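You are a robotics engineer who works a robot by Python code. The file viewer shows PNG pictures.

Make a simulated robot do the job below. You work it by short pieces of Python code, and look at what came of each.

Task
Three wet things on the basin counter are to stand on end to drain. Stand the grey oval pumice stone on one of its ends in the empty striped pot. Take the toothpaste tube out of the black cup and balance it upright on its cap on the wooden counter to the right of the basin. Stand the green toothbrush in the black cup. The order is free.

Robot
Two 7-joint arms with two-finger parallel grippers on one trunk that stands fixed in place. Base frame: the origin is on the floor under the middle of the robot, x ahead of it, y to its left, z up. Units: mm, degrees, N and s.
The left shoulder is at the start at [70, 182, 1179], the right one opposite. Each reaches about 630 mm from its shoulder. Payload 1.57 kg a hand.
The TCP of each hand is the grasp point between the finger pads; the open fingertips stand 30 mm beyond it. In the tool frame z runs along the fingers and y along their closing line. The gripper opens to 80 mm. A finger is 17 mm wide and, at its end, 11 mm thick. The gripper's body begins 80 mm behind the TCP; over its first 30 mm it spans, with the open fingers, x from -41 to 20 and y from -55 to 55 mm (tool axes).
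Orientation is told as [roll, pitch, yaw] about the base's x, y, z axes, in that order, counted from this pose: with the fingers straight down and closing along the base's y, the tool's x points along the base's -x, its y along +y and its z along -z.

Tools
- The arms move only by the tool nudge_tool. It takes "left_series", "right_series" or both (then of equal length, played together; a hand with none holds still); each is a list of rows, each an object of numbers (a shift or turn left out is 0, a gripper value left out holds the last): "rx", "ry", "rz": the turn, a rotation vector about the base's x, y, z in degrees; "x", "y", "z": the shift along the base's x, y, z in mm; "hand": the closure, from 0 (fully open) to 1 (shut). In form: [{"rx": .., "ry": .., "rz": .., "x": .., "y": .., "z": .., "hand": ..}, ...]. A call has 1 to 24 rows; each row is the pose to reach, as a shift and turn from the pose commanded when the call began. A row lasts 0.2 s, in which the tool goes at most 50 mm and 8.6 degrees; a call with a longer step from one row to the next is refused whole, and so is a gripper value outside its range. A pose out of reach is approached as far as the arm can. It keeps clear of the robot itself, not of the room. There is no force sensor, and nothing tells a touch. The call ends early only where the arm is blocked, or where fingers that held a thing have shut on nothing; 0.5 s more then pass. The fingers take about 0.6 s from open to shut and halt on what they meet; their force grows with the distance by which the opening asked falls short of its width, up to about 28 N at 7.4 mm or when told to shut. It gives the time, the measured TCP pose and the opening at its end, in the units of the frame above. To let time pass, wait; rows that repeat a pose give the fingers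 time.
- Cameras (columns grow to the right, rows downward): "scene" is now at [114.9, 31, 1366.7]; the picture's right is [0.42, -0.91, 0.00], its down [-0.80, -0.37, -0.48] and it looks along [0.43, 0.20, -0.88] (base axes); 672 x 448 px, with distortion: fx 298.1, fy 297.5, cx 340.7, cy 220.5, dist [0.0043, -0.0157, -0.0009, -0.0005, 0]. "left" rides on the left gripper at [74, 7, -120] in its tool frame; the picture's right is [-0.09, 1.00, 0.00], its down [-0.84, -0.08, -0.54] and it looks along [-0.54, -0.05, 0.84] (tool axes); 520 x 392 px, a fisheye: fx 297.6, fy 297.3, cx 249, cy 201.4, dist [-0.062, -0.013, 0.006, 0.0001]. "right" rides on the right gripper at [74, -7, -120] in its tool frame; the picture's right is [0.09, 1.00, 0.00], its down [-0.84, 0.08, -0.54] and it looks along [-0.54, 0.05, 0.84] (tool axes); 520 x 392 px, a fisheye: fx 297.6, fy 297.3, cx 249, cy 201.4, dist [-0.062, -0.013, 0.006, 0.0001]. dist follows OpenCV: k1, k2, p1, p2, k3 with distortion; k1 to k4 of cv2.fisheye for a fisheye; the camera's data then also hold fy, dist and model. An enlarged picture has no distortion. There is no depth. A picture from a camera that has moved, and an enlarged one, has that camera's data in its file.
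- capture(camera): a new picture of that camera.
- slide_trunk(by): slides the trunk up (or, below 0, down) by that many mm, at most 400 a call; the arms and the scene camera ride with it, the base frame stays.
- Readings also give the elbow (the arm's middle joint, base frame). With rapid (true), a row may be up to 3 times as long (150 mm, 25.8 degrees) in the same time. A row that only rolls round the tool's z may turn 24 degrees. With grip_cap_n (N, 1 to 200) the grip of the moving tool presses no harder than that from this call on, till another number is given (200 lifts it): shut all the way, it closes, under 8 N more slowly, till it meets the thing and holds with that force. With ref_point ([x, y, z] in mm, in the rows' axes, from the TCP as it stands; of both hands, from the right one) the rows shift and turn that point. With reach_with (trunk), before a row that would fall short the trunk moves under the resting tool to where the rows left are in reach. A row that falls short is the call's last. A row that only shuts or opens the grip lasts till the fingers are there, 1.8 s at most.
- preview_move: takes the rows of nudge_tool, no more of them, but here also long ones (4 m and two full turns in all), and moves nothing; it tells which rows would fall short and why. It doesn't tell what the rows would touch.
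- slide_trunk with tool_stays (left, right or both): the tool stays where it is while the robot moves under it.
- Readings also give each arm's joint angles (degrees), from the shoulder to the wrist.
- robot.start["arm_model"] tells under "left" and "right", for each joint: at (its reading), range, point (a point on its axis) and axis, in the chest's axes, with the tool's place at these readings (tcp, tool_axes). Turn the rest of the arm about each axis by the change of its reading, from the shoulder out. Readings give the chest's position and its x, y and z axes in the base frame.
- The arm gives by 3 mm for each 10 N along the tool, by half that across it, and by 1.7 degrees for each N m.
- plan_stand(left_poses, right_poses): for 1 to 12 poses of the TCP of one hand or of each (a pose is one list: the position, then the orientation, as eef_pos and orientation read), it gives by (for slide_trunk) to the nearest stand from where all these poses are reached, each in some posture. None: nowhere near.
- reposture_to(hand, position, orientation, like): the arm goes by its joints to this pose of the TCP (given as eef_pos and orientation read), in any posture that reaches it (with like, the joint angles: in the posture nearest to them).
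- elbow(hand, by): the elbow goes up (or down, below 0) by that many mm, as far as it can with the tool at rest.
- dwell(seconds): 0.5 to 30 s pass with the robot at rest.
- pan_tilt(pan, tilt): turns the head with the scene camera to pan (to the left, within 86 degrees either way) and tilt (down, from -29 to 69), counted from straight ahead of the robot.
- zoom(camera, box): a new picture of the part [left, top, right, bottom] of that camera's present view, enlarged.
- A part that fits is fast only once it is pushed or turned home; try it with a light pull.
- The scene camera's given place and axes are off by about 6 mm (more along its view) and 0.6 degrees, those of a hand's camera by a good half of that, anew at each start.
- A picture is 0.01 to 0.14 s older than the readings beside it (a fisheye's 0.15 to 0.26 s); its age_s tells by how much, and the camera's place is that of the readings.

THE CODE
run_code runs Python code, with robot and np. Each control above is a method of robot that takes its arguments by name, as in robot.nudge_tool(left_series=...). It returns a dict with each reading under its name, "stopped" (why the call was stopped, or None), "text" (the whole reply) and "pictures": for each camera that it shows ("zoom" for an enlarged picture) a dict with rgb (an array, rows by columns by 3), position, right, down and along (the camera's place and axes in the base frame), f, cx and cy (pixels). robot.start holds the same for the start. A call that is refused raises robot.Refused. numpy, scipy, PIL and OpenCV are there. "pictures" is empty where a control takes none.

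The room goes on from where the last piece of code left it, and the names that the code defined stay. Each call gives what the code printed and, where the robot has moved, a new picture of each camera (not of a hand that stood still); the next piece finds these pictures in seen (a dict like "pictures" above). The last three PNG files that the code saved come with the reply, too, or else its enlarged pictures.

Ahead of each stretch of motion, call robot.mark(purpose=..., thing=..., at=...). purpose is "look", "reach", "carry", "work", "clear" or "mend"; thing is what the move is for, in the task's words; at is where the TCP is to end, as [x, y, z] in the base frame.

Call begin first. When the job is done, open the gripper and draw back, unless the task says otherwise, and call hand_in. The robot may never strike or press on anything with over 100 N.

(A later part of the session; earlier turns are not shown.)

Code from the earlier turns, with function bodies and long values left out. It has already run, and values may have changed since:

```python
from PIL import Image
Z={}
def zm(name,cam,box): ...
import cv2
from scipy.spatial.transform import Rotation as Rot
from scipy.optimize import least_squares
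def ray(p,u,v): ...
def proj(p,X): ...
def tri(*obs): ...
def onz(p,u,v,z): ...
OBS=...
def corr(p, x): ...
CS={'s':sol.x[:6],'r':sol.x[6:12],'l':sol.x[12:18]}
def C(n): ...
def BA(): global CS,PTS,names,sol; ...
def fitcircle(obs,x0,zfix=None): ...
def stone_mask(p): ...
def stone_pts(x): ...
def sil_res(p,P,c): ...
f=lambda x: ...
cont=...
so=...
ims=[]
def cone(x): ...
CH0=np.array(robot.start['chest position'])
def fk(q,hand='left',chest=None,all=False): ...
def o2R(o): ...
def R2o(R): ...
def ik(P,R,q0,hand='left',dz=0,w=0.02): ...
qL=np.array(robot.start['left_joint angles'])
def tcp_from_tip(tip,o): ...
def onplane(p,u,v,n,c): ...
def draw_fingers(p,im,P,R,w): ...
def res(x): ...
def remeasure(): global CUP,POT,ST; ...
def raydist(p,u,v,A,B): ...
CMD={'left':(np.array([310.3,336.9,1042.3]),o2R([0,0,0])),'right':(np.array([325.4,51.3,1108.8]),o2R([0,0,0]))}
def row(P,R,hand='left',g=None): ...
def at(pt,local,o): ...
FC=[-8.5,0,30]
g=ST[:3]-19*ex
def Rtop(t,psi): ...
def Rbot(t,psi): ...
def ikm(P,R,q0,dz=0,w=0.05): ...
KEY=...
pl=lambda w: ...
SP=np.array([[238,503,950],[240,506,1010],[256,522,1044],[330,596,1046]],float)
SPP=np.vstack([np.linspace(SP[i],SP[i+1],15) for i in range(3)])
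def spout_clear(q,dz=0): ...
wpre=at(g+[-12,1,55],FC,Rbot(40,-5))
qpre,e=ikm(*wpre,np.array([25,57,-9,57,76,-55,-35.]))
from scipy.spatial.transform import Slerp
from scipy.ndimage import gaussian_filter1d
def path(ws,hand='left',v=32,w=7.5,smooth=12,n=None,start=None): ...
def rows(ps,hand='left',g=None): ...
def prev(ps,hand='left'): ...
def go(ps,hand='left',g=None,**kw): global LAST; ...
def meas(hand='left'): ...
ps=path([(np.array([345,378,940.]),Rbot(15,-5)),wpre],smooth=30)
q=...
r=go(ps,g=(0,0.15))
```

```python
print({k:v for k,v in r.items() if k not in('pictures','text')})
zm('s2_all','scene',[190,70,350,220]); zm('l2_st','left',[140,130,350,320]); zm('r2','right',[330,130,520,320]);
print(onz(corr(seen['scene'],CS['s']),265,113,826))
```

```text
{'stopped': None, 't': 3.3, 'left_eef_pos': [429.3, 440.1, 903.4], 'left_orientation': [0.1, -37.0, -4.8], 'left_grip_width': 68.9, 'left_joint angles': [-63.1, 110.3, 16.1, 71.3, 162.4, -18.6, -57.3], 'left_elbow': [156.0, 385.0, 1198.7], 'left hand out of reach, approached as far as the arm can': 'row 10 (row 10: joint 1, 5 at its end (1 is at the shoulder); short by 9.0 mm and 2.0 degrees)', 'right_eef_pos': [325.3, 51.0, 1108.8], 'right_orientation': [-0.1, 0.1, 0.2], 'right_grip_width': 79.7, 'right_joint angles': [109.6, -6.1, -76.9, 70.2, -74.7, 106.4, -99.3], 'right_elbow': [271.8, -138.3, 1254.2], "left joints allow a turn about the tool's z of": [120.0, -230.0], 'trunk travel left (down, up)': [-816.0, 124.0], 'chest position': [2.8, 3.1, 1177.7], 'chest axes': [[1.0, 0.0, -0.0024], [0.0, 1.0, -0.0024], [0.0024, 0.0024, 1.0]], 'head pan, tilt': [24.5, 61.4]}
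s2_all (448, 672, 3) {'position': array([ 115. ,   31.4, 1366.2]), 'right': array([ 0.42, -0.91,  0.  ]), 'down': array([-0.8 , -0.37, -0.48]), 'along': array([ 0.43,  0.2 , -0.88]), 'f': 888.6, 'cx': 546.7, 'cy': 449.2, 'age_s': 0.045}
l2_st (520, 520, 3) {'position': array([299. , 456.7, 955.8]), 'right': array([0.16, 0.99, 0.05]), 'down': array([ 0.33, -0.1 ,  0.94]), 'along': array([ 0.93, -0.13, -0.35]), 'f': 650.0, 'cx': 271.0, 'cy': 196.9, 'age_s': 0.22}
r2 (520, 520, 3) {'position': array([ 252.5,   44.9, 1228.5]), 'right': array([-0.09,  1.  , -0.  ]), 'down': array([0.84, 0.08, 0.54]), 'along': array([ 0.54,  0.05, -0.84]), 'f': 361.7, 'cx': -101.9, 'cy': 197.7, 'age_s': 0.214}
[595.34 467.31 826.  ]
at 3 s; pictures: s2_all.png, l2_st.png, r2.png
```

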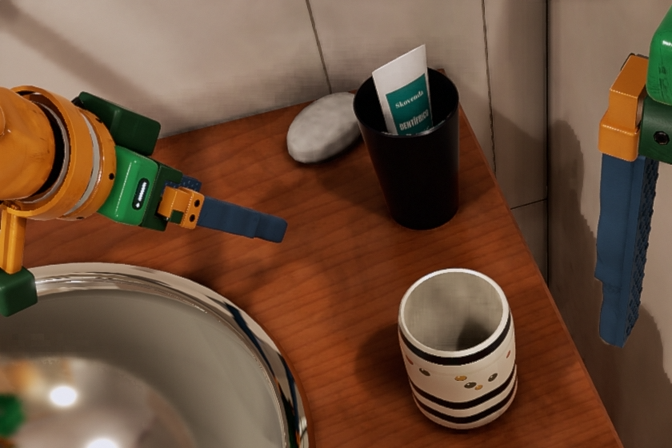

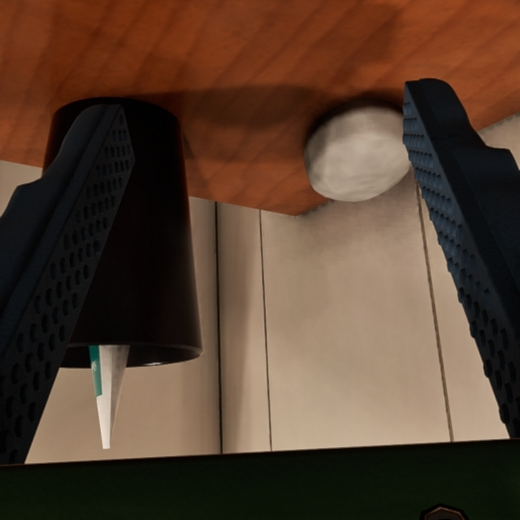

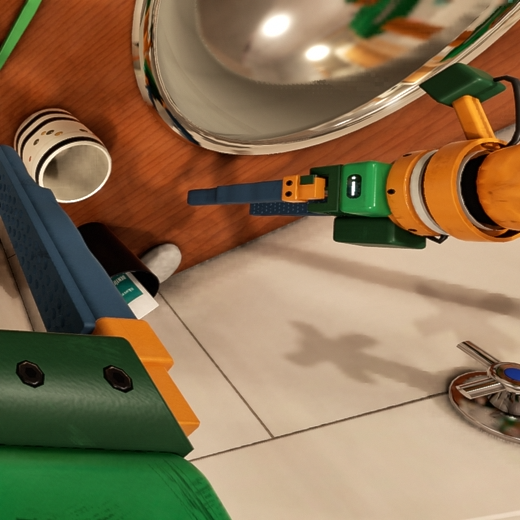

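```python
zm('s2_st','scene',[243,92,293,134]); zm('l2_st','left',[255,150,325,215]); zm('r2_st','right',[398,215,448,260]);
```

```text
s2_st (448, 672, 3) {'position': array([ 115. ,   31.4, 1366.2]), 'right': array([ 0.42, -0.91,  0.  ]), 'down': array([-0.8 , -0.37, -0.48]), 'along': array([ 0.43,  0.2 , -0.88]), 'f': 3183.4, 'cx': 1110.9, 'cy': 1372.2, 'age_s': 0.045}
l2_st (520, 520, 3) {'position': array([299. , 456.7, 955.8]), 'right': array([0.16, 0.99, 0.05]), 'down': array([ 0.33, -0.1 ,  0.94]), 'along': array([ 0.93, -0.13, -0.35]), 'f': 1939.8, 'cx': -17.4, 'cy': 388.7, 'age_s': 0.22}
r2_st (520, 520, 3) {'position': array([ 252.5,   44.9, 1228.5]), 'right': array([-0.09,  1.  , -0.  ]), 'down': array([0.84, 0.08, 0.54]), 'along': array([ 0.54,  0.05, -0.84]), 'f': 1816.6, 'cx': -1015.6, 'cy': -13.3, 'age_s': 0.214}
at 3 s; pictures: s2_st.png, l2_st.png, r2_st.png
```

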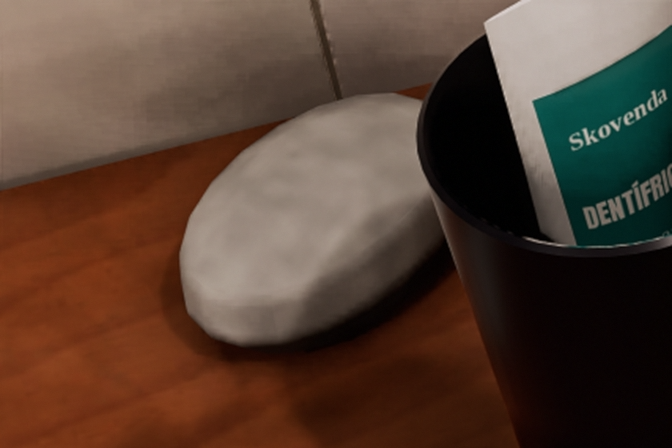

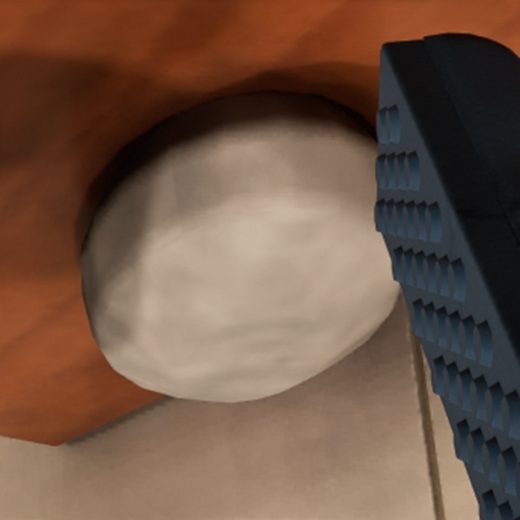

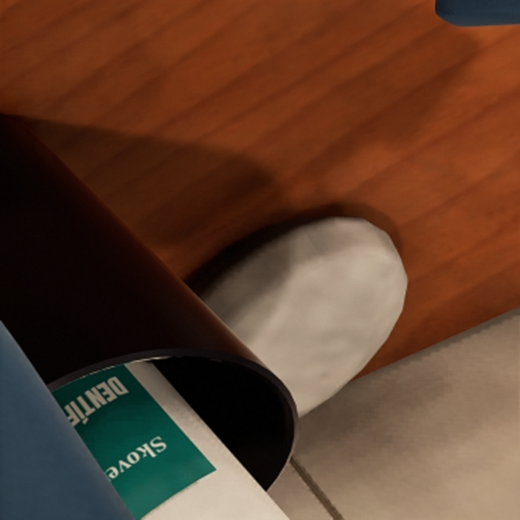

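```python
cont0=dict(cont)
cont2={'s2_st':np.array([(179,258),(189,219),(216,178),(250,146),(292,119),(340,100),(380,93),(410,96),(187,309),(207,334),(240,346),(275,349)],float),
'l2_st':np.array([(81,262),(86,310),(98,347),(112,372),(145,390),(185,400),(230,403),(275,394),(320,372),(362,344),(392,314),(88,222),(215,98),(260,90),(310,97),(350,114),(160,122)],float),
'r2_st':np.array([(335,216),(366,220),(388,236),(402,260),(408,283),(402,315),(382,347),(355,378),(325,400),(303,413)],float)}
def f2(x):
    a=x[:8];b=np.r_[x[8:10],x[2:6],x[10],x[7]]
    return np.concatenate([sil_res(C(n),stone_pts(a),c) for n,c in cont0.items()]+[sil_res(C(n),stone_pts(b),c) for n,c in cont2.items()])
so=least_squares(f2,np.r_[ST,595,467,-15],loss='soft_l1');print(so.x,np.std(so.fun));print(so.fun[-39:].round(1))
ST2=np.r_[so.x[8:10],so.x[2:6],so.x[10],so.x[7]]
print('back corner',tri((C('l2_st'),62,445),(C('s_tu'),445,132)))
ims=[]
for n,c in cont2.items():
    im=Z[n]['rgb'].copy()
    q=proj(C(n),stone_pts(ST2));cv2.polylines(im,[cv2.convexHull(q.astype(np.int32))],True,(0,255,0),1)
    ims.append(im[:448,:520])
Image.fromarray(np.hstack(ims)).save('a.png')
```

```text
Traceback (most recent call last):
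  File "code28", line 8, in <module>
    so=least_squares(f2,np.r_[ST,595,467,-15],loss='soft_l1');print(so.x,np.std(so.fun));print(so.fun[-39:].round(1))
  File "code28", line 7, in f2
    return np.concatenate([sil_res(C(n),stone_pts(a),c) for n,c in cont0.items()]+[sil_res(C(n),stone_pts(b),c) for n,c in cont2.items()])
                           ~~~~~~~^^^^^^^^^^^^^^^^^^^^^
  File "code13", line 30, in sil_res
    eq=ConvexHull(q).equations
       ~~~~~~~~~~^^^
ValueError: Points cannot contain NaN
at 3 s; pictures: none, as the robot has not moved
```

```python
x0=np.r_[ST,595,467,-15];dd=np.array([20,20,15,10,10,6,30,.28,40,40,40])
so=least_squares(f2,x0,loss='soft_l1',bounds=(x0-dd,x0+dd),x_scale=dd);print(so.x,np.std(so.fun));print(so.fun[-39:].round(1))
ST2=np.r_[so.x[8:10],so.x[2:6],so.x[10],so.x[7]]
print('back corner',tri((C('l2_st'),62,445),(C('s_tu'),445,132)))
ims=[]
for n,c in cont2.items():
    im=Z[n]['rgb'].copy()
    q=proj(C(n),stone_pts(ST2));cv2.polylines(im,[cv2.convexHull(q.astype(np.int32))],True,(0,255,0),1)
    ims.append(im[:448,:520])
Image.fromarray(np.hstack(ims)).save('a.png')
```

```text
[501.26 446.61 825.98  42.16  25.93  17.51  -5.34   0.83 598.02 461.75 -16.  ] 3.5207082067818742
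[-0.1  2.2  3.6  4.2  5.2  5.7  6.2  4.6  0.7  1.3 -1.1 -0.4  4.5  1.   0.4  3.7 -0.9 -2.8 -0.2 -0.2 -3.  -1.4  0.8  7.8 15.  11.4  2.1 -4.5 18.1
 -1.   0.  -1.8 -3.1  0.4  2.9  2.   3.2  1.8  1.4]
back corner (array([723.3 , 417.27, 811.81]), [0.2, 0.2])
at 3 s; pictures: a.png
```

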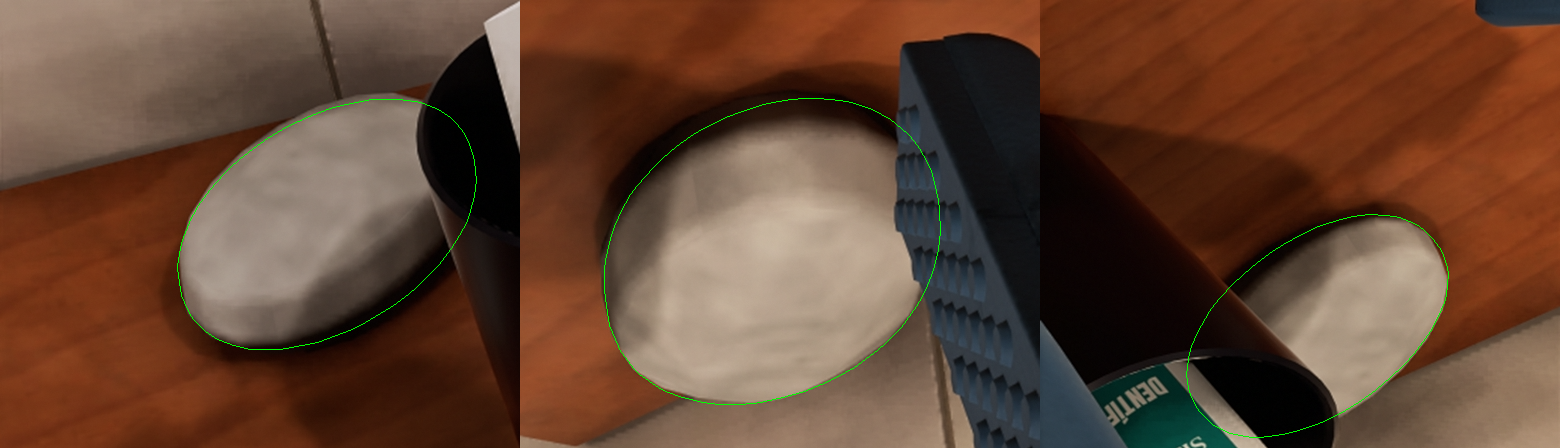

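```python
def bright(im,g=0.5):return (255*(im/255.)**g).astype(np.uint8)
Image.fromarray(np.hstack([bright(Z['s2_st']['rgb'])[:448,100:550],bright(Z['l2_st']['rgb'])[:448],bright(Z['s_st']['rgb'])[:448,100:550]])).save('a.png')
Image.fromarray(np.hstack([bright(Z['r2_st']['rgb']),bright(Z['r_st']['rgb']),bright(Z['l_st']['rgb'])])).save('b.png')
```

```text
at 3 s; pictures: a.png, b.png
```

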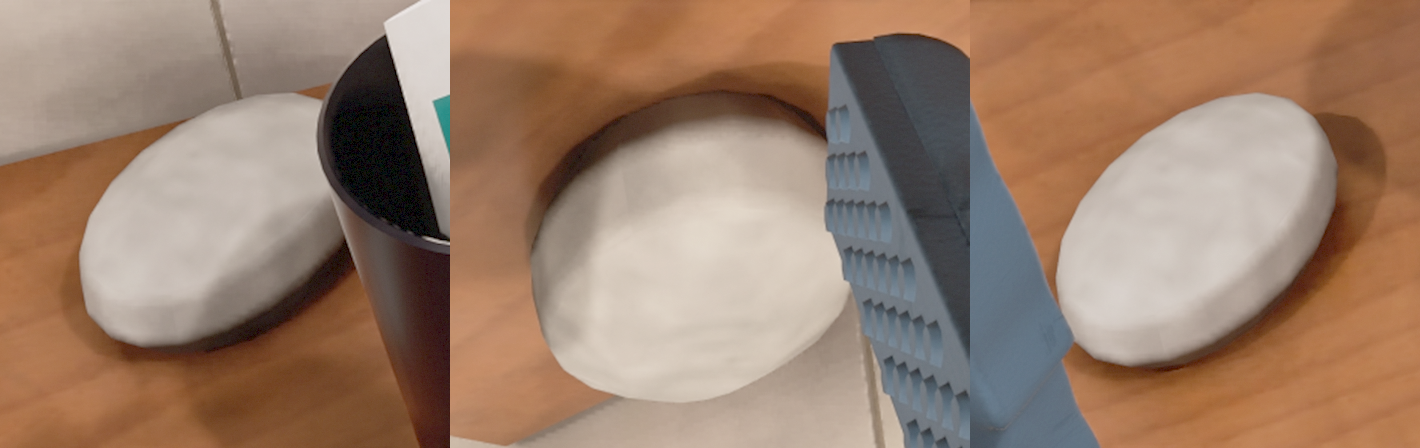

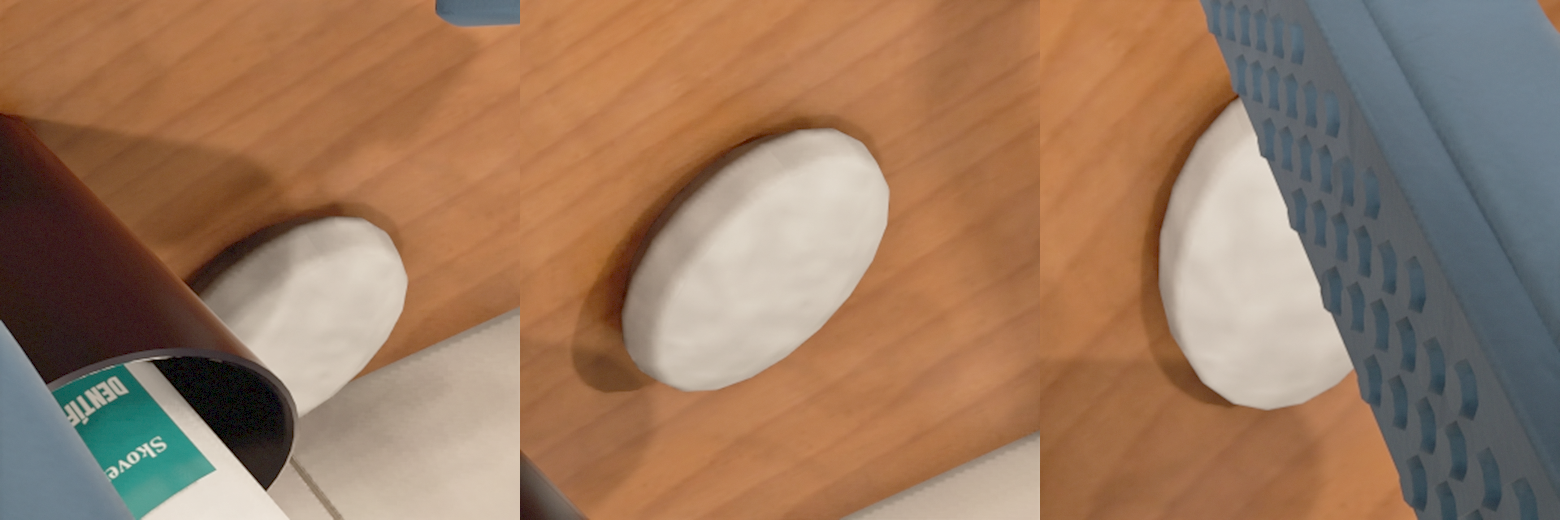

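```python
def stone_local(a,b,h,h1,r2):
    t=np.linspace(0,2*np.pi,60,endpoint=False);L=[]
    for rr,z in[(1,h1),(1,-h1),((1+r2)/2,h1+(h-h1)*.62),((1+r2)/2,-h1-(h-h1)*.62),(r2,h),(r2,-h)]:
        L.append(np.stack([a*rr*np.cos(t),b*rr*np.sin(t),z+0*t],1))
    return np.vstack(L)
Rz=lambda a:Rot.from_euler('z',a,degrees=True).as_matrix()
c0=dict(cont0);c0['s_st']=np.vstack([cont0['s_st'][:13],[(372,333),(335,358),(298,367),(258,366),(224,358)]]);c0['r_st']=np.vstack([cont0['r_st'][6:],[(103,322),(120,243),(155,195),(203,152),(240,137)]])
c2=dict(cont2);c2['s2_st']=np.vstack([cont2['s2_st'],[(308,351),(360,333),(410,300)]]);c2['r2_st']=np.vstack([cont2['r2_st'],[(260,231),(222,251),(195,276)]])
def f3(x):
    L=stone_local(*x[:5]);A=L@Rz(x[8]).T+[x[6],x[7],x[5]];B=L@Rz(x[11]).T+[x[9],x[10],x[12]]
    return np.concatenate([sil_res(C(n),A,c) for n,c in c0.items()]+[sil_res(C(n),B,c) for n,c in c2.items()])
x0=np.array([42,26,17,6,.45,828,501,446,-5,598,462,-16,828]);dd=np.array([8,8,6,5,.4,12,20,20,20,30,30,20,12])
so=least_squares(f3,x0,loss='soft_l1',bounds=(x0-dd,x0+dd),x_scale=dd);print(so.x,np.std(so.fun))
SS=so.x[:5];SPOS=np.array([so.x[9],so.x[10],so.x[12]]);SYAW=so.x[11]
ex=Rz(SYAW)[:,0];g=SPOS-19*ex
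for t in(50,55,60,65,70):
  for psi in(SYAW,SYAW+5,SYAW+10):
    w=at(g,FC,Rbot(t,psi));wr=w[0]-210*w[1][:,2]
    print(t,round(psi),'wrist',wr.round(),'horiz',np.linalg.norm(wr[:2]-[73,185]).round(),'cam',(w[0]+w[1]@[74,7,-120]).round())
```

```text
[ 42.42  26.25  11.8    2.83   0.85 824.09 502.11 447.44  -5.26 597.97 461.38 -14.43 825.84] 2.756665870650965
50 -14 wrist [396. 513. 974.] horiz 461.0 cam [419. 515. 859.]
50 -9 wrist [393. 497. 974.] horiz 447.0 cam [415. 501. 859.]
50 -4 wrist [391. 481. 974.] horiz 434.0 cam [413. 486. 859.]
55 -14 wrist [384. 516. 957.] horiz 455.0 cam [416. 515. 844.]
55 -9 wrist [381. 499. 957.] horiz 440.0 cam [413. 501. 844.]
55 -4 wrist [379. 482. 957.] horiz 426.0 cam [410. 486. 844.]
60 -14 wrist [374. 519. 938.] horiz 450.0 cam [416. 516. 829.]
60 -9 wrist [370. 501. 938.] horiz 434.0 cam [412. 501. 829.]
60 -4 wrist [368. 483. 938.] horiz 419.0 cam [409. 486. 829.]
65 -14 wrist [365. 521. 920.] horiz 446.0 cam [416. 515. 814.]
65 -9 wrist [361. 502. 920.] horiz 429.0 cam [412. 501. 814.]
65 -4 wrist [359. 483. 920.] horiz 413.0 cam [410. 486. 814.]
70 -14 wrist [358. 523. 900.] horiz 442.0 cam [417. 515. 800.]
70 -9 wrist [354. 504. 900.] horiz 425.0 cam [414. 501. 800.]
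70 -4 wrist [352. 484. 900.] horiz 409.0 cam [411. 486. 800.]
at 3 s; pictures: none, as the robot has not moved
```

```python
Pm,Rm=meas();CMD['left']=(Pm,Rm);qn=np.array(LAST['left_joint angles'])
for yy in(-12,7,26):
    print(yy,[(Rm.T@(onplane(C('r2'),u,v,Rm[:,1],Rm[:,1]@Pm+yy)-Pm)).round().tolist() for u,v in[(418,82),(452,62),(497,85),(440,105),(334,240),(425,250)]])
Rg=Rbot(50,7)
cl=SPOS+Rz(SYAW)@[-18,23.8,0];cl[2]=827.5
wg=at(cl,[-8.5,38,30],Rg);print('grasp',wg[0],'wrist',wg[0]-210*Rg[:,2])
wpre=(wg[0]+[-40,-5,50],Rg)
DZ=-170
q1=qn.copy()
for dz in np.linspace(0,DZ,8):q1,e=ik(Pm-[3,2.5,0],Rm,q1,dz=dz)
print('after slide',q1.round(),e)
qpre,e=ikm(*wpre,np.array([40,57,-9,57,76,-55,-35.]),DZ);print(qpre.round(),e,ikm(*wg,qpre,DZ))
for s in np.linspace(0,1,9):
    q=q1+s*(qpre-q1);P,T=fk(q,'left',CH0+[3,2.5,DZ]);print(P.round(),R2o(T).round(),'cam',(P+T@[74,7,-120]).round(),round(spout_clear(q,DZ)))
print('reposture first, high')
for s in np.linspace(0,1,9):
    q=qn+s*(qpre-qn);P,T=fk(q,'left',CH0+[3,2.5,0]);print(P.round(),R2o(T).round(),'cam',(P+T@[74,7,-120]).round(),round(spout_clear(q,0)))
```

```text
-12 [[81.0, -12.0, -121.0], [90.0, -12.0, -137.0], [65.0, -12.0, -156.0], [60.0, -12.0, -132.0], [-41.0, -12.0, -77.0], [-46.0, -12.0, -127.0]]
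7 [[89.0, 7.0, -110.0], [98.0, 7.0, -127.0], [72.0, 7.0, -146.0], [66.0, 7.0, -122.0], [-39.0, 7.0, -64.0], [-44.0, 7.0, -117.0]]
26 [[97.0, 26.0, -100.0], [106.0, 26.0, -117.0], [79.0, 26.0, -137.0], [73.0, 26.0, -112.0], [-37.0, 26.0, -51.0], [-42.0, 26.0, -106.0]]
grasp [562.87 447.73 840.27] wrist [403.2  428.13 975.26]
after slide [-16. 127. -17.  77. 162. -39. -43.] 0.001259935675325912
[ 62.  65. -39.  67.  69. -57.  -0.] 0.008359796397264741 (array([ 64.81,  47.62, -31.24,  38.29,  62.77, -50.65, -18.79]), np.float64(0.0043899093144028935))
[429. 440. 903.] [  0. -37.  -5.] cam [299. 458. 955.] 24
[412. 469. 903.] [ -1. -39.  -1.] cam [279. 479. 950.] -4
[400. 488. 894.] [ -2. -40.   4.] cam [266. 492. 938.] -20
[398. 498. 880.] [ -4. -41.   7.] cam [263. 497. 921.] -30
[406. 500. 865.] [ -6. -42.  10.] cam [271. 496. 904.] -31
[425. 493. 854.] [ -6. -43.  11.] cam [289. 488. 891.] -20
[453. 481. 853.] [ -6. -44.  11.] cam [316. 474. 886.] 2
[486. 464. 864.] [ -4. -47.  10.] cam [348. 456. 892.] 28
[523. 443. 890.] [ -0. -50.   7.] cam [384. 433. 911.] 57
reposture first, high
[431. 440. 906.] [  0. -37.  -5.] cam [301. 458. 957.] 25
[426. 470. 942.] [  1. -40.  -3.] cam [292. 482. 986.] 6
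[417. 490. 962.] [  0. -42.   0.] cam [ 281.  495. 1002.] -9
[412. 498. 970.] [ -2. -43.   4.] cam [ 276.  500. 1007.] -17
[416. 497. 972.] [ -5. -44.   8.] cam [ 280.  496. 1007.] -12
[432. 488. 975.] [ -7. -44.  10.] cam [ 295.  485. 1008.] 5
[458. 473. 987.] [ -7. -45.  10.] cam [ 320.  470. 1018.] 33
[ 490.  457. 1014.] [ -5. -47.   9.] cam [ 352.  452. 1041.] 65
[ 523.  443. 1060.] [ -0. -50.   7.] cam [ 384.  433. 1081.] 106
at 3 s; pictures: none, as the robot has not moved
```

```python
out=[]
for tp in[(430,400,915),(420,380,915),(410,360,915),(440,370,915),(450,350,930),(430,350,920)]:
  for q0 in([20,50,0,90,70,-60,-10],[20,30,25,90,50,-60,-30],[30,15,45,90,40,-60,-30]):
    w=(np.array(tp,float),Rbot(42,5));qt,e=ik(w[0]-[3,2.5,0],w[1],np.array(q0,float))
    qs=[qn+s*(qt-qn) for s in np.linspace(0,1,15)];PP=np.array([fk(q,'left',CH0+[3,2.5,0])[0] for q in qs])
    print(tp,qt.round(),round(e,1),'spout',round(min(spout_clear(q) for q in qs)),'minz',PP[:,2].min().round(),'len',np.linalg.norm(np.diff(PP,axis=0),axis=1).sum().round(),'minx',PP[:,0].min().round())
```

```text
(430, 400, 915) [ -2.  51.  12.  96.  50. -59.   2.] 0.0 spout -3 minz 898.0 len 125.0 minx 380.0
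(430, 400, 915) [  8.  31.  27.  96.  38. -75. -16.] 0.0 spout -10 minz 906.0 len 121.0 minx 382.0
(430, 400, 915) [ 16.  20.  37.  96.  28. -83. -28.] 0.0 spout -16 minz 906.0 len 117.0 minx 389.0
(420, 380, 915) [ -5.  48.  15. 103.  46. -63.   5.] 0.0 spout 4 minz 890.0 len 146.0 minx 370.0
(420, 380, 915) [  5.  28.  28. 103.  35. -78. -13.] 0.0 spout -2 minz 899.0 len 136.0 minx 373.0
(420, 380, 915) [ 12.  16.  37. 103.  26. -85. -26.] 0.0 spout -7 minz 906.0 len 121.0 minx 381.0
(410, 360, 915) [ -8.  44.  17. 110.  42. -66.   8.] 0.0 spout 8 minz 882.0 len 175.0 minx 359.0
(410, 360, 915) [  2.  24.  28. 110.  33. -80. -11.] 0.0 spout 3 minz 892.0 len 161.0 minx 363.0
(410, 360, 915) [  9.  12.  36. 110.  25. -87. -24.] 0.0 spout -1 minz 905.0 len 138.0 minx 372.0
(440, 370, 915) [  2.  49.   7. 100.  44. -62.   9.] 0.0 spout 0 minz 885.0 len 170.0 minx 371.0
(440, 370, 915) [  9.  27.  23. 100.  32. -77. -11.] 0.0 spout -7 minz 892.0 len 162.0 minx 374.0
(440, 370, 915) [ 16.  15.  33. 100.  23. -84. -25.] 0.0 spout -12 minz 904.0 len 147.0 minx 382.0
(450, 350, 930) [  7.  48.   3. 103.  41. -67.  14.] 0.0 spout 3 minz 884.0 len 201.0 minx 368.0
(450, 350, 930) [ 13.  26.  20. 103.  29. -81.  -7.] 0.0 spout -4 minz 890.0 len 195.0 minx 371.0
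(450, 350, 930) [ 19.  13.  30. 103.  19. -87. -21.] 0.0 spout -9 minz 901.0 len 176.0 minx 378.0
(430, 350, 920) [ -1.  46.   9. 108.  40. -67.  12.] 0.0 spout 6 minz 879.0 len 195.0 minx 361.0
(430, 350, 920) [  7.  24.  23. 108.  30. -81.  -8.] 0.0 spout 0 minz 887.0 len 185.0 minx 365.0
(430, 350, 920) [ 14.  12.  32. 108.  21. -87. -22.] 0.0 spout -5 minz 899.0 len 163.0 minx 373.0
at 3 s; pictures: none, as the robot has not moved
```

```python
def follow(ps,q,dz=0):
    out=[]
    for p in ps:
        q,e=ik(p[0]-[3,2.5,0],p[1],q,dz=dz);out.append(q)
    return out,e
for A in[(420,385,915),(410,365,920),(425,360,925)]:
  wa=(np.array(A,float),Rbot(37,-3));pa=path([wa]);qa,e=follow(pa,qn);qa=qa[-1];print('A',A,qa.round(),round(e,1),prev(pa))
  for tp,t in[((450,390,920),44),((470,400,925),46),((440,375,925),42)]:
   for q0 in([40,70,-25,90,70,-60,10],[20,50,0,90,70,-60,-10]):
    w=(np.array(tp,float),Rbot(t,5));qt,e=ik(w[0]-[3,2.5,0],w[1],np.array(q0,float))
    qs=[qa+s*(qt-qa) for s in np.linspace(0,1,15)];PP=np.array([fk(q,'left',CH0+[3,2.5,0])[0] for q in qs])
    print('   ',tp,qt.round(),round(e,1),'spout',round(min(spout_clear(q) for q in qs)),'minz',PP[:,2].min().round(),'len',np.linalg.norm(np.diff(PP,axis=0),axis=1).sum().round(),'minx',PP[:,0].min().round())
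```

```text
A (420, 385, 915) [-45. 119.  -6.  95. 164.  -1. -47.] 0.0 every row is in reach
    (450, 390, 920) [ 14.  75. -27.  94.  56. -37.  27.] 0.0 spout 45 minz 912.0 len 84.0 minx 402.0
    (450, 390, 920) [  4.  50.   7.  94.  48. -58.   4.] 0.0 spout 61 minz 915.0 len 85.0 minx 414.0
    (470, 400, 925) [ 19.  70. -27.  87.  58. -38.  18.] 0.0 spout 37 minz 915.0 len 100.0 minx 412.0
    (470, 400, 925) [ 11.  51.   3.  87.  49. -55.   1.] 0.0 spout 50 minz 915.0 len 85.0 minx 420.0
    (440, 375, 925) [ 14.  78. -29. 100.  54. -40.  33.] 0.0 spout 53 minz 912.0 len 90.0 minx 392.0
    (440, 375, 925) [  3.  50.   8. 100.  46. -63.   8.] 0.0 spout 64 minz 915.0 len 107.0 minx 404.0
A (410, 365, 920) [-40. 123. -11. 103. 164.   5. -45.] 0.0 every row is in reach
    (450, 390, 920) [ 14.  75. -27.  94.  56. -37.  27.] 0.0 spout 60 minz 917.0 len 79.0 minx 405.0
    (450, 390, 920) [  4.  50.   7.  94.  48. -58.   4.] 0.0 spout 77 minz 920.0 len 114.0 minx 410.0
    (470, 400, 925) [ 19.  70. -27.  87.  58. -38.  18.] 0.0 spout 52 minz 920.0 len 99.0 minx 410.0
    (470, 400, 925) [ 11.  51.   3.  87.  49. -55.   1.] 0.0 spout 68 minz 920.0 len 113.0 minx 410.0
    (440, 375, 925) [ 14.  78. -29. 100.  54. -40.  33.] 0.0 spout 70 minz 917.0 len 83.0 minx 395.0
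    (440, 375, 925) [  3.  50.   8. 100.  46. -63.   8.] 0.0 spout 80 minz 920.0 len 127.0 minx 408.0
A (425, 360, 925) [-44. 126.  -8. 101. 164.   4. -41.] 0.0 every row is in reach
    (450, 390, 920) [ 14.  75. -27.  94.  56. -37.  27.] 0.0 spout 55 minz 918.0 len 94.0 minx 408.0
    (450, 390, 920) [  4.  50.   7.  94.  48. -58.   4.] 0.0 spout 70 minz 920.0 len 95.0 minx 421.0
    (470, 400, 925) [ 19.  70. -27.  87.  58. -38.  18.] 0.0 spout 46 minz 924.0 len 115.0 minx 419.0
    (470, 400, 925) [ 11.  51.   3.  87.  49. -55.   1.] 0.0 spout 61 minz 925.0 len 104.0 minx 425.0
    (440, 375, 925) [ 14.  78. -29. 100.  54. -40.  33.] 0.0 spout 65 minz 918.0 len 91.0 minx 397.0
    (440, 375, 925) [  3.  50.   8. 100.  46. -63.   8.] 0.0 spout 81 minz 925.0 len 106.0 minx 410.0
at 3 s; pictures: scene
```

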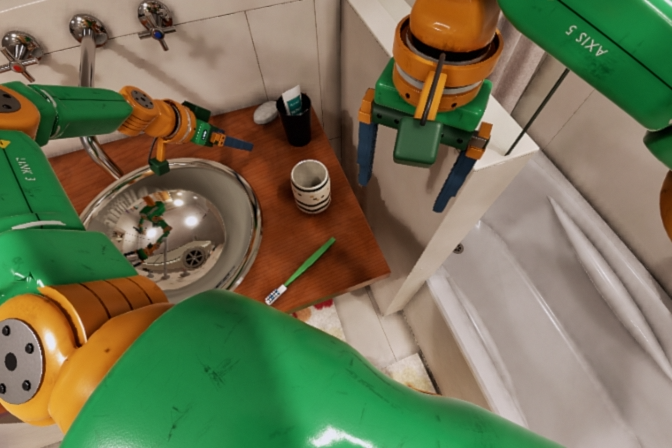

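```python
robot.mark(purpose='mend',thing='grey oval pumice stone',at=[470,400,925])
r=go(path([(np.array([420,385,918.]),Rbot(34,-3))]))
qa=np.array(r['left_joint angles'])
wB=(np.array([470,400,925.]),Rbot(46,5));qt,e=ik(wB[0]-[3,2.5,0],wB[1],np.array([20,50,0,90,70,-60,-10.]))
for s in np.linspace(0,1,9):
    q=qa+s*(qt-qa);P,T=fk(q,'left',CH0+[3,2.5,0]);print(P.round(),R2o(T).round(),'cam',(P+T@[74,7,-120]).round(),round(spout_clear(q,0)))
```

```text
cmd [420. 385. 918.] [  0. -34.  -3.]
t: 4.7
left_eef_pos: [421.4, 384.3, 919.9]
left_orientation: [-0.2, -34.0, -3.2]
left_grip_width: 68.9
left_joint angles: [-44.6, 122.4, -6.3, 93.3, 150.0, -4.8, -30.4]
left_elbow: [168.5, 367.8, 1245.9]
right_eef_pos: [325.4, 51.1, 1108.7]
right_orientation: [-0.1, 0.1, 0.2]
right_grip_width: 79.7
right_joint angles: [109.5, -6.1, -76.9, 70.3, -74.8, 106.3, -99.2]
right_elbow: [270.3, -138.5, 1257.1]
left joints allow a turn about the tool's z of: [180.0, -210.0]
trunk travel left (down, up): [-816.0, 124.0]
chest position: [3.0, 2.9, 1178.4]
chest axes: [[1.0, 0.0, -0.0025], [0.0, 1.0, -0.0022], [0.0025, 0.0022, 1.0]]
head pan, tilt: [24.5, 61.4]
[421. 386. 920.] [  0. -34.  -3.] cam [293. 399. 978.] 66
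[420. 389. 931.] [ -3. -37.  -4.] cam [290. 409. 983.] 56
[418. 393. 938.] [ -4. -39.  -4.] cam [287. 417. 984.] 48
[418. 397. 940.] [ -4. -41.  -5.] cam [286. 423. 981.] 42
[421. 401. 938.] [ -3. -42.  -5.] cam [287. 426. 976.] 40
[428. 404. 934.] [ -2. -44.  -4.] cam [293. 425. 969.] 44
[439. 405. 929.] [ -1. -45.  -2.] cam [302. 420. 962.] 53
[453. 404. 926.] [ -0. -46.   1.] cam [316. 410. 957.] 69
[470. 400. 925.] [ -0. -46.   5.] cam [332. 395. 955.] 89
at 5 s; pictures: scene, left
```

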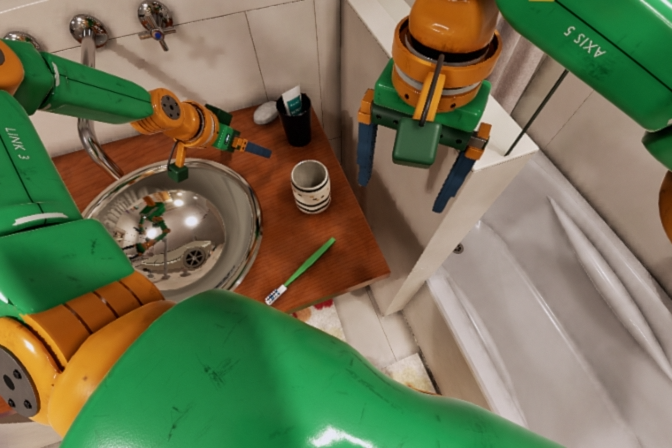

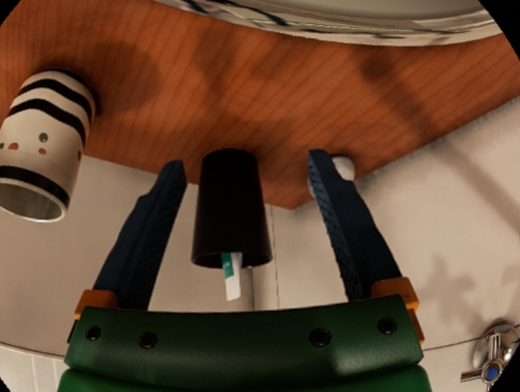

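```python
def zq(name,cam,box):
    Z[name]=robot.zoom(camera=cam,box=box)['pictures']['zoom'];Image.fromarray(Z[name]['rgb']).save(name+'.png')
zq('l3_tu','left',[185,225,280,310]);zq('l3_cup','left',[170,140,310,280]);zq('l3_pot','left',[0,60,120,230])
r=robot.reposture_to(hand='left',position=[470,400,925],orientation=[0,-46,5],like=[float(v) for v in qt]);LAST=r;print(r['text']);CMD['left']=wB
```

```text
t: 7.0
left_eef_pos: [469.4, 398.9, 926.5]
left_orientation: [-0.2, -46.0, 4.9]
left_grip_width: 68.9
left_joint angles: [10.8, 51.3, 2.5, 86.8, 49.8, -54.6, 0.9]
left_elbow: [112.9, 354.5, 1048.2]
right_eef_pos: [325.3, 51.4, 1108.8]
right_orientation: [-0.1, 0.1, 0.2]
right_grip_width: 79.7
right_joint angles: [109.6, -6.3, -76.9, 70.1, -74.8, 106.3, -99.3]
right_elbow: [272.1, -136.8, 1255.5]
trunk travel left (down, up): [-816.0, 124.0]
chest position: [2.9, 2.8, 1177.8]
chest axes: [[1.0, -0.0001, -0.0025], [0.0001, 1.0, -0.0022], [0.0025, 0.0022, 1.0]]
head pan, tilt: [24.5, 61.4]
at 7 s; pictures: scene, left, l3_tu.png, l3_cup.png, l3_pot.png
```

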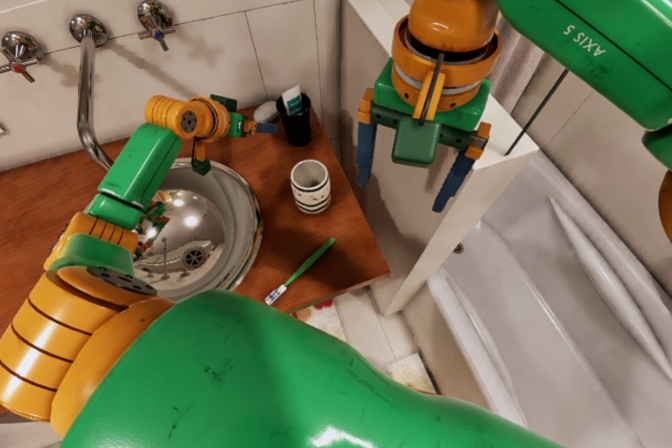

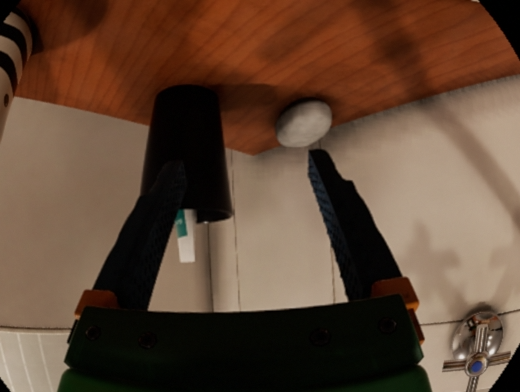

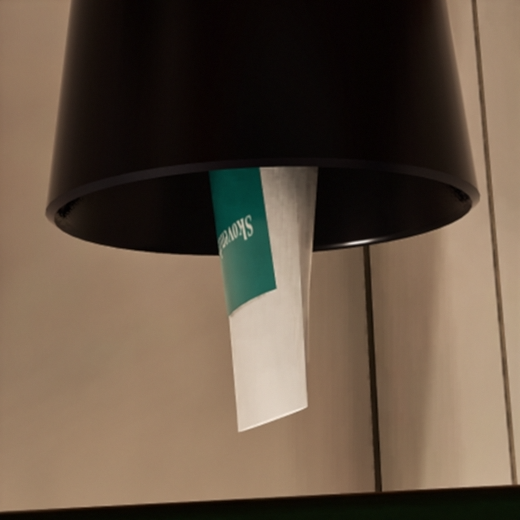

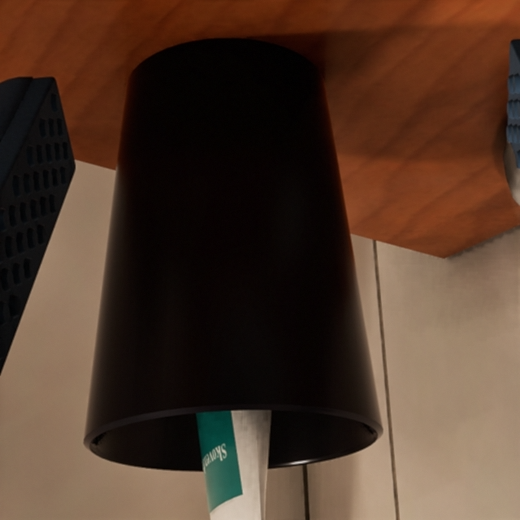

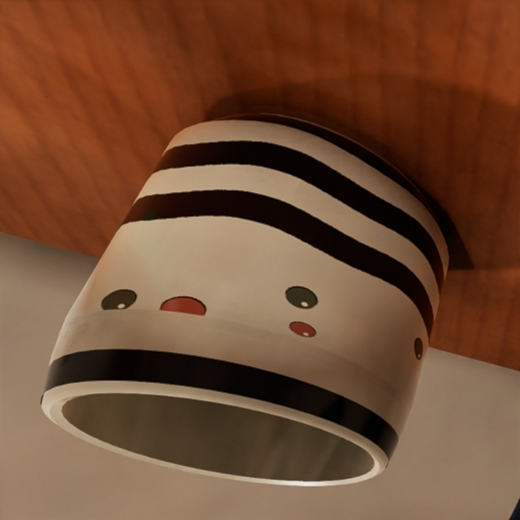

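```python
zq('l4_st','left',[268,88,340,160]);zq('l4_tu','left',[160,195,240,275])
Image.fromarray(bright(Z['l4_st']['rgb'],.6)).save('l4_st.png')
OBS['tubeL']=[('s_tu',205,147),('r_tu',349,295),('l3_tu',306,407)]
OBS['tubeR']=[('s_tu',385,50),('l3_tu',239,432)]
OBS['labL']=[('s_tu',251,220),('r_tu',280,244),('l3_tu',276,289)]
OBS['S']=OBS['S'][:3]+[('l3_tu',249,227)]
OBS['bc']=[('l2_st',62,445),('s_tu',445,132),('l3_cup',444,257)]
OBS['e1']=[('l_pot',326,203),('l3_pot',301,297)];OBS['e2']=[('l_pot',326,227),('l3_pot',302,329)]
OBS['d1']=OBS['d1'][:2]+[('l3_pot',119,299)]
BA();remeasure()
q1=np.array(LAST['left_joint angles'])
for dz in np.linspace(0,DZ,5):
    q1,e=ik(wB[0]-[3,2.5,0],wB[1],q1,dz=dz);print(q1.round(),fk(q1,'left',CH0+[3,2.5,dz],True)[2][3])
```

```text
[[-1.54 -6.42 -3.27 -0.15 -0.06  0.25]
 [-1.7   0.85 -1.24  0.03 -0.28  0.03]
 [ 2.88  0.2   2.94  0.44 -0.4  -0.38]] 0.8365933324878115
tail [344.07 153.58 820.7 ] [[0.0, -0.5], [-0.3, -0.9], [0.2, 0.2]]
t1 [202.38 204.39 826.76] [[2.1, 1.3], [2.9, -0.1], [0.5, 1.1]]
t2 [200.39 198.69 826.17] [[2.7, 0.5], [2.7, -0.9], [0.9, 0.7]]
t3 [181.31 211.89 828.74] [[-0.7, 0.0], [-0.6, 1.0], [-0.4, -0.8]]
t4 [179.36 206.42 828.33] [[-0.7, 0.1], [-0.4, -0.1], [-0.3, 0.5]]
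neck [218.38 195.99 820.02] [[-1.4, 1.6], [0.0, 1.6], [-1.0, 1.1]]
corner [329.51  24.12 810.03] [[-0.2, 0.2], [-0.0, -0.1], [0.0, 0.3]]
d1 [373.79 237.71 889.52] [[0.6, -0.1], [0.5, -0.2], [0.0, -0.1]]
d2 [379.69 214.68 888.42] [[-0.3, -0.7], [-0.5, -0.6]]
d3 [382.38 210.08 878.98] [[-0.2, -0.4], [-0.3, -0.4]]
d4 [386.44 206.44 872.62] [[-0.2, -0.4], [-0.3, -0.4]]
d5 [394.7  199.81 877.64] [[-0.1, -0.3], [-0.2, -0.3]]
d6 [410.85 195.53 885.84] [[-0.1, -0.3], [-0.2, -0.2]]
tubeL [543.56 360.4  953.17] [[0.8, 0.4], [0.2, -0.4], [0.6, 0.5]]
drain [213.24 479.06 675.79] [[-0.6, -1.1], [-1.6, 0.7], [-0.2, -1.2]]
pc1 [ 426.8   -27.81 1044.63] [[0.1, -0.5], [-0.1, -0.6]]
pc2 [ 501.1  -102.88 1045.17] [[0.1, -1.3], [-0.4, -1.5]]
S [551.73 350.21 922.26] [[0.0, -0.0], [1.4, -0.4], [-2.5, 1.2], [1.1, -1.0]]
D [551.09 349.6  903.92] [[-0.4, 0.1], [-0.3, 0.0], [-0.0, 0.2]]
labL [547.12 355.38 934.03] [[0.2, 1.1], [-0.2, 0.5], [0.5, 0.6]]
tubeR [584.93 341.16 952.96] [[0.5, 0.7], [0.6, 0.6]]
bc [720.88 415.11 810.48] [[-1.3, -1.9], [-0.4, -1.0], [1.1, 2.3]]
e1 [389.36 266.87 880.87] [[-0.1, -0.2], [0.1, 0.1]]
e2 [391.71 267.93 889.81] [[-0.3, -0.7], [0.4, 0.5]]
cup [564.58 351.62 916.87  38.64] pot [412.33 234.29 909.13  35.31] stone [498.82 443.97 826.38  41.98  25.74  14.45  -5.26   0.72] 1.1115446169345735
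[ 11.  51.   2.  87.  49. -55.   1.] [ 120.44  355.3  1048.08]
[ 14.  55.   4.  92.  52. -62.   4.] [ 124.04  365.16 1021.2 ]
[ 20.  59.   4.  94.  55. -69.   6.] [131.58 372.75 995.83]
[ 29.  62.   1.  94.  57. -77.   7.] [143.09 377.14 971.2 ]
[ 43.  62.  -3.  92.  58. -85.   7.] [159.27 377.18 946.84]
at 7 s; pictures: l4_tu.png, l4_st.png
```

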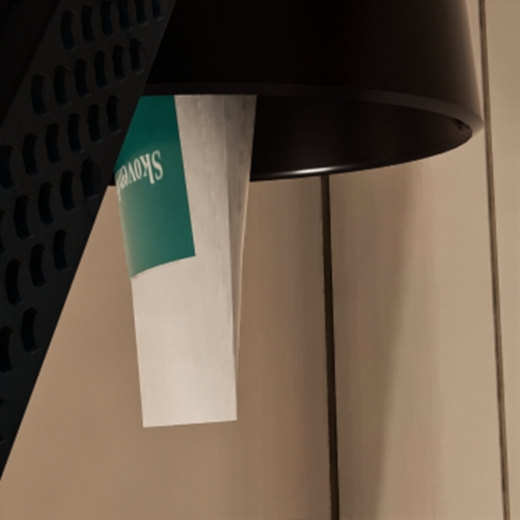

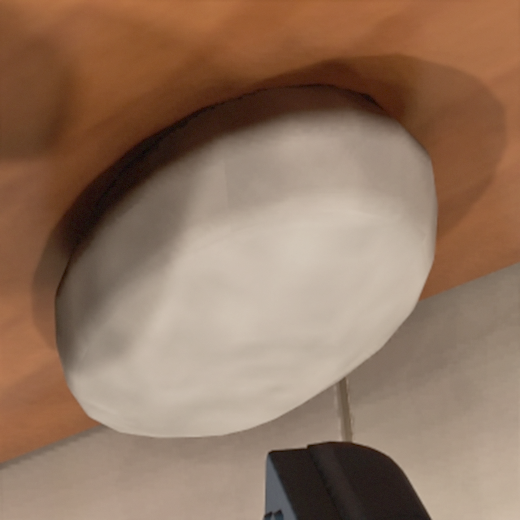

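```python
c2['l4_st']=np.array([(55,300),(57,345),(69,392),(88,418),(120,433),(165,438),(220,435),(280,416),(340,381),(390,339),(420,298),(434,258),(437,210),(431,162),(407,130),(365,95),(325,84),(275,87),(200,112),(135,160),(75,255)],float)
def stone_local(a,b,h,h1,r2):
    t=np.linspace(0,2*np.pi,60,endpoint=False);L=[]
    for rr,z in[(1,0),(r2,h1),(r2,-h1),(.55,h),(.55,-h)]:
        L.append(np.stack([a*rr*np.cos(t),b*rr*np.sin(t),z+0*t],1))
    return np.vstack(L)
x0=np.array([42,26,14,10,.9,825,499,444,-5,596,460,-15,825]);dd=np.array([8,8,4,4,.09,12,20,20,20,30,30,20,12])
so=least_squares(f3,x0,loss='soft_l1',bounds=(x0-dd,x0+dd),x_scale=dd);print(so.x,np.std(so.fun))
SS=so.x[:5];SPOS=np.array([so.x[9],so.x[10],so.x[12]]);SYAW=so.x[11]
robot.mark(purpose='reach',thing='grey oval pumice stone',at=[560,446,840])
r=robot.slide_trunk(by=-160,tool_stays='left');LAST=r;print(r['text'])
```

```text
[ 43.25  27.22  16.37   9.68   0.88 823.84 500.03 445.33  -5.43 595.8  460.86 -12.98 824.76] 5.775194429931786
t: 9.9
left_eef_pos: [469.3, 399.1, 927.0]
left_orientation: [-0.1, -46.0, 4.9]
left_grip_width: 68.9
left_joint angles: [39.4, 62.2, -1.8, 92.3, 58.4, -83.0, 6.6]
left_elbow: [150.9, 374.4, 954.1]
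right_eef_pos: [325.2, 51.8, 946.7]
right_orientation: [-0.1, 0.1, 0.1]
right_grip_width: 79.7
right_joint angles: [109.5, -6.2, -76.8, 70.3, -74.9, 106.3, -99.1]
right_elbow: [271.7, -137.5, 1096.2]
trunk travel left (down, up): [-656.0, 284.0]
chest position: [2.3, 2.4, 1020.9]
chest axes: [[1.0, 0.0, -0.0026], [0.0, 1.0, -0.0023], [0.0026, 0.0023, 1.0]]
head pan, tilt: [24.5, 61.4]
at 10 s; pictures: scene, right
```

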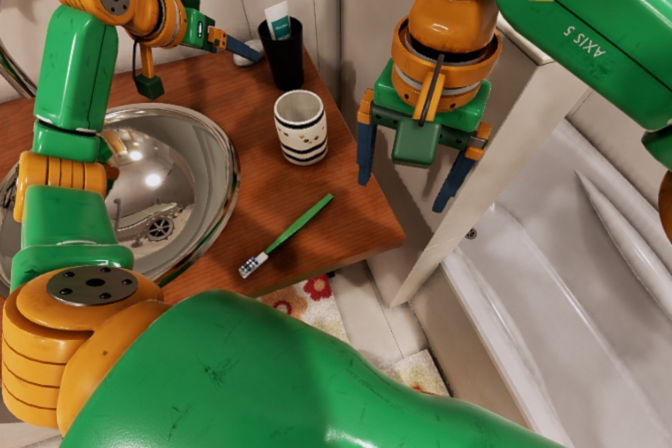

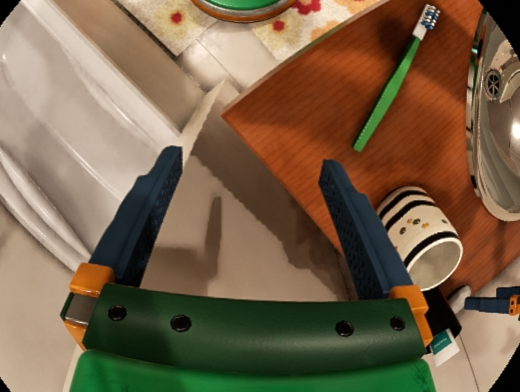

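```python
def f4(x):
    L=stone_local(*x[:5]);A=L@Rz(x[8]).T+[x[6],x[7],x[5]];B=L@(Rz(x[11])@Rot.from_euler('xy',x[13:15],degrees=True).as_matrix()).T+[x[9],x[10],x[12]]
    global AB;AB=(A,B)
    return np.concatenate([sil_res(C(n),A,c) for n,c in c0.items()]+[sil_res(C(n),B,c) for n,c in c2.items()])
x0=np.array([42,26,14,10,.9,825,499,444,-5,596,460,-15,825,0.1,0.1]);dd=np.array([8,8,4,4,.09,12,20,20,20,30,30,20,12,20,20])
so=least_squares(lambda y:f4(x0+y*dd),np.zeros(15)+.01,loss='soft_l1',f_scale=3,bounds=(-1,1));x=x0+so.x*dd;print(x,np.std(so.fun));f4(x)
ims=[]
for n in('s2_st','l2_st','l4_st'):
    im=bright(Z[n]['rgb'],.6).copy()
    q=proj(C(n),AB[1]);cv2.polylines(im,[cv2.convexHull(q.astype(np.int32))],True,(0,255,0),1)
    ims.append(im[:448,:520])
Image.fromarray(np.hstack(ims)).save('a.png')
SS=x[:5];SPOS=np.array([x[9],x[10],x[12]]);SYAW=x[11];DZ=-157
for psi in(0,3,6):
    Rg=Rbot(50,psi);cl=SPOS+Rz(SYAW)@[-18,23.8,0];cl[2]=827.5
    wg=at(cl,[-8.5,38,30],Rg);print(psi,'grasp',wg[0],np.linalg.norm(wg[0]-210*Rg[:,2]-[73,185,1021]),prev(path([(wg[0]+[-40,0,40],Rg),wg])))
```

```text
[ 42.54  26.83  16.6    8.61   0.91 824.71 499.54 444.74  -5.14 596.27 460.86 -15.31 824.41   4.52  -0.43] 5.865498867904097
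0 grasp [556.75 450.57 840.27] 420.56288738006555 every row is in reach
3 grasp [558.78 449.13 840.27] 416.1638295341319 every row is in reach
6 grasp [560.88 447.8  840.27] 412.4517013363504 every row is in reach
at 10 s; pictures: scene, a.png
```

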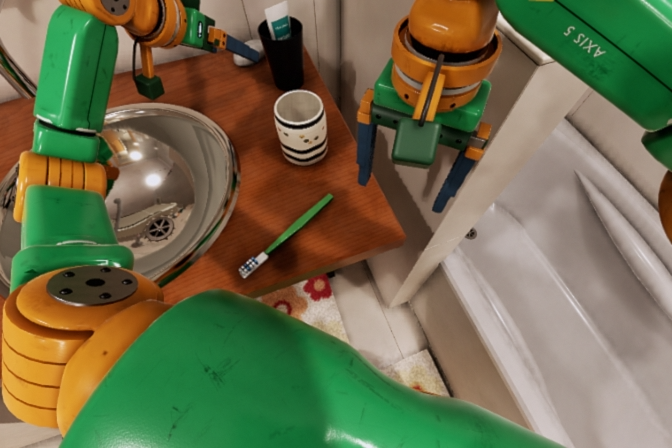

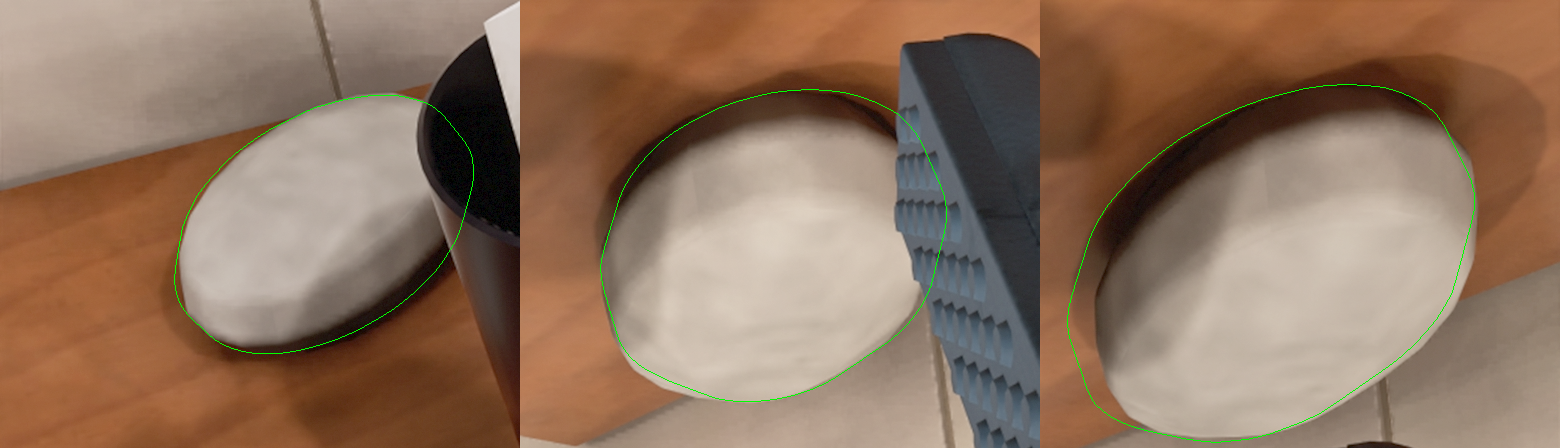

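```python
Rg=Rbot(50,6);cl=SPOS+Rz(SYAW)@[-18,23.8,0];cl[2]=827.5
wg=at(cl,[-8.5,30,30],Rg)
ps=path([(np.array([486,440,903.]),Rbot(48,6)),(wg[0]+[-33,-3,22],Rg)],smooth=30,v=24)
print(prev(ps+path([wg],start=ps[-1])))
r=go(ps)
zq('l5_st','left',[195,110,335,250]);zq('r5_st','right',[430,260,510,330]);zq('s5_st','scene',[205,30,285,90])
Image.fromarray(bright(Z['l5_st']['rgb'],.6)).save('l5_st.png')
```

```text
every row is in reach
cmd [527.  452.8 862.3] [  0. -50.   6.]
t: 11.7
left_eef_pos: [526.2, 452.8, 862.0]
left_orientation: [-0.2, -49.8, 5.9]
left_grip_width: 68.9
left_joint angles: [47.9, 51.5, -7.7, 59.3, 54.3, -62.5, -15.5]
left_elbow: [184.5, 351.7, 941.0]
right_eef_pos: [325.4, 51.7, 946.4]
right_orientation: [-0.1, 0.1, 0.2]
right_grip_width: 79.7
right_joint angles: [109.4, -6.1, -76.8, 70.5, -74.9, 106.3, -99.0]
right_elbow: [271.7, -137.5, 1096.2]
left joints allow a turn about the tool's z of: [160.0, -250.0]
trunk travel left (down, up): [-656.0, 284.0]
chest position: [2.6, 2.4, 1021.0]
chest axes: [[1.0, 0.0, -0.003], [0.0, 1.0, -0.0023], [0.003, 0.0023, 1.0]]
head pan, tilt: [24.5, 61.4]
at 12 s; pictures: scene, left, r5_st.png, s5_st.png, l5_st.png
```

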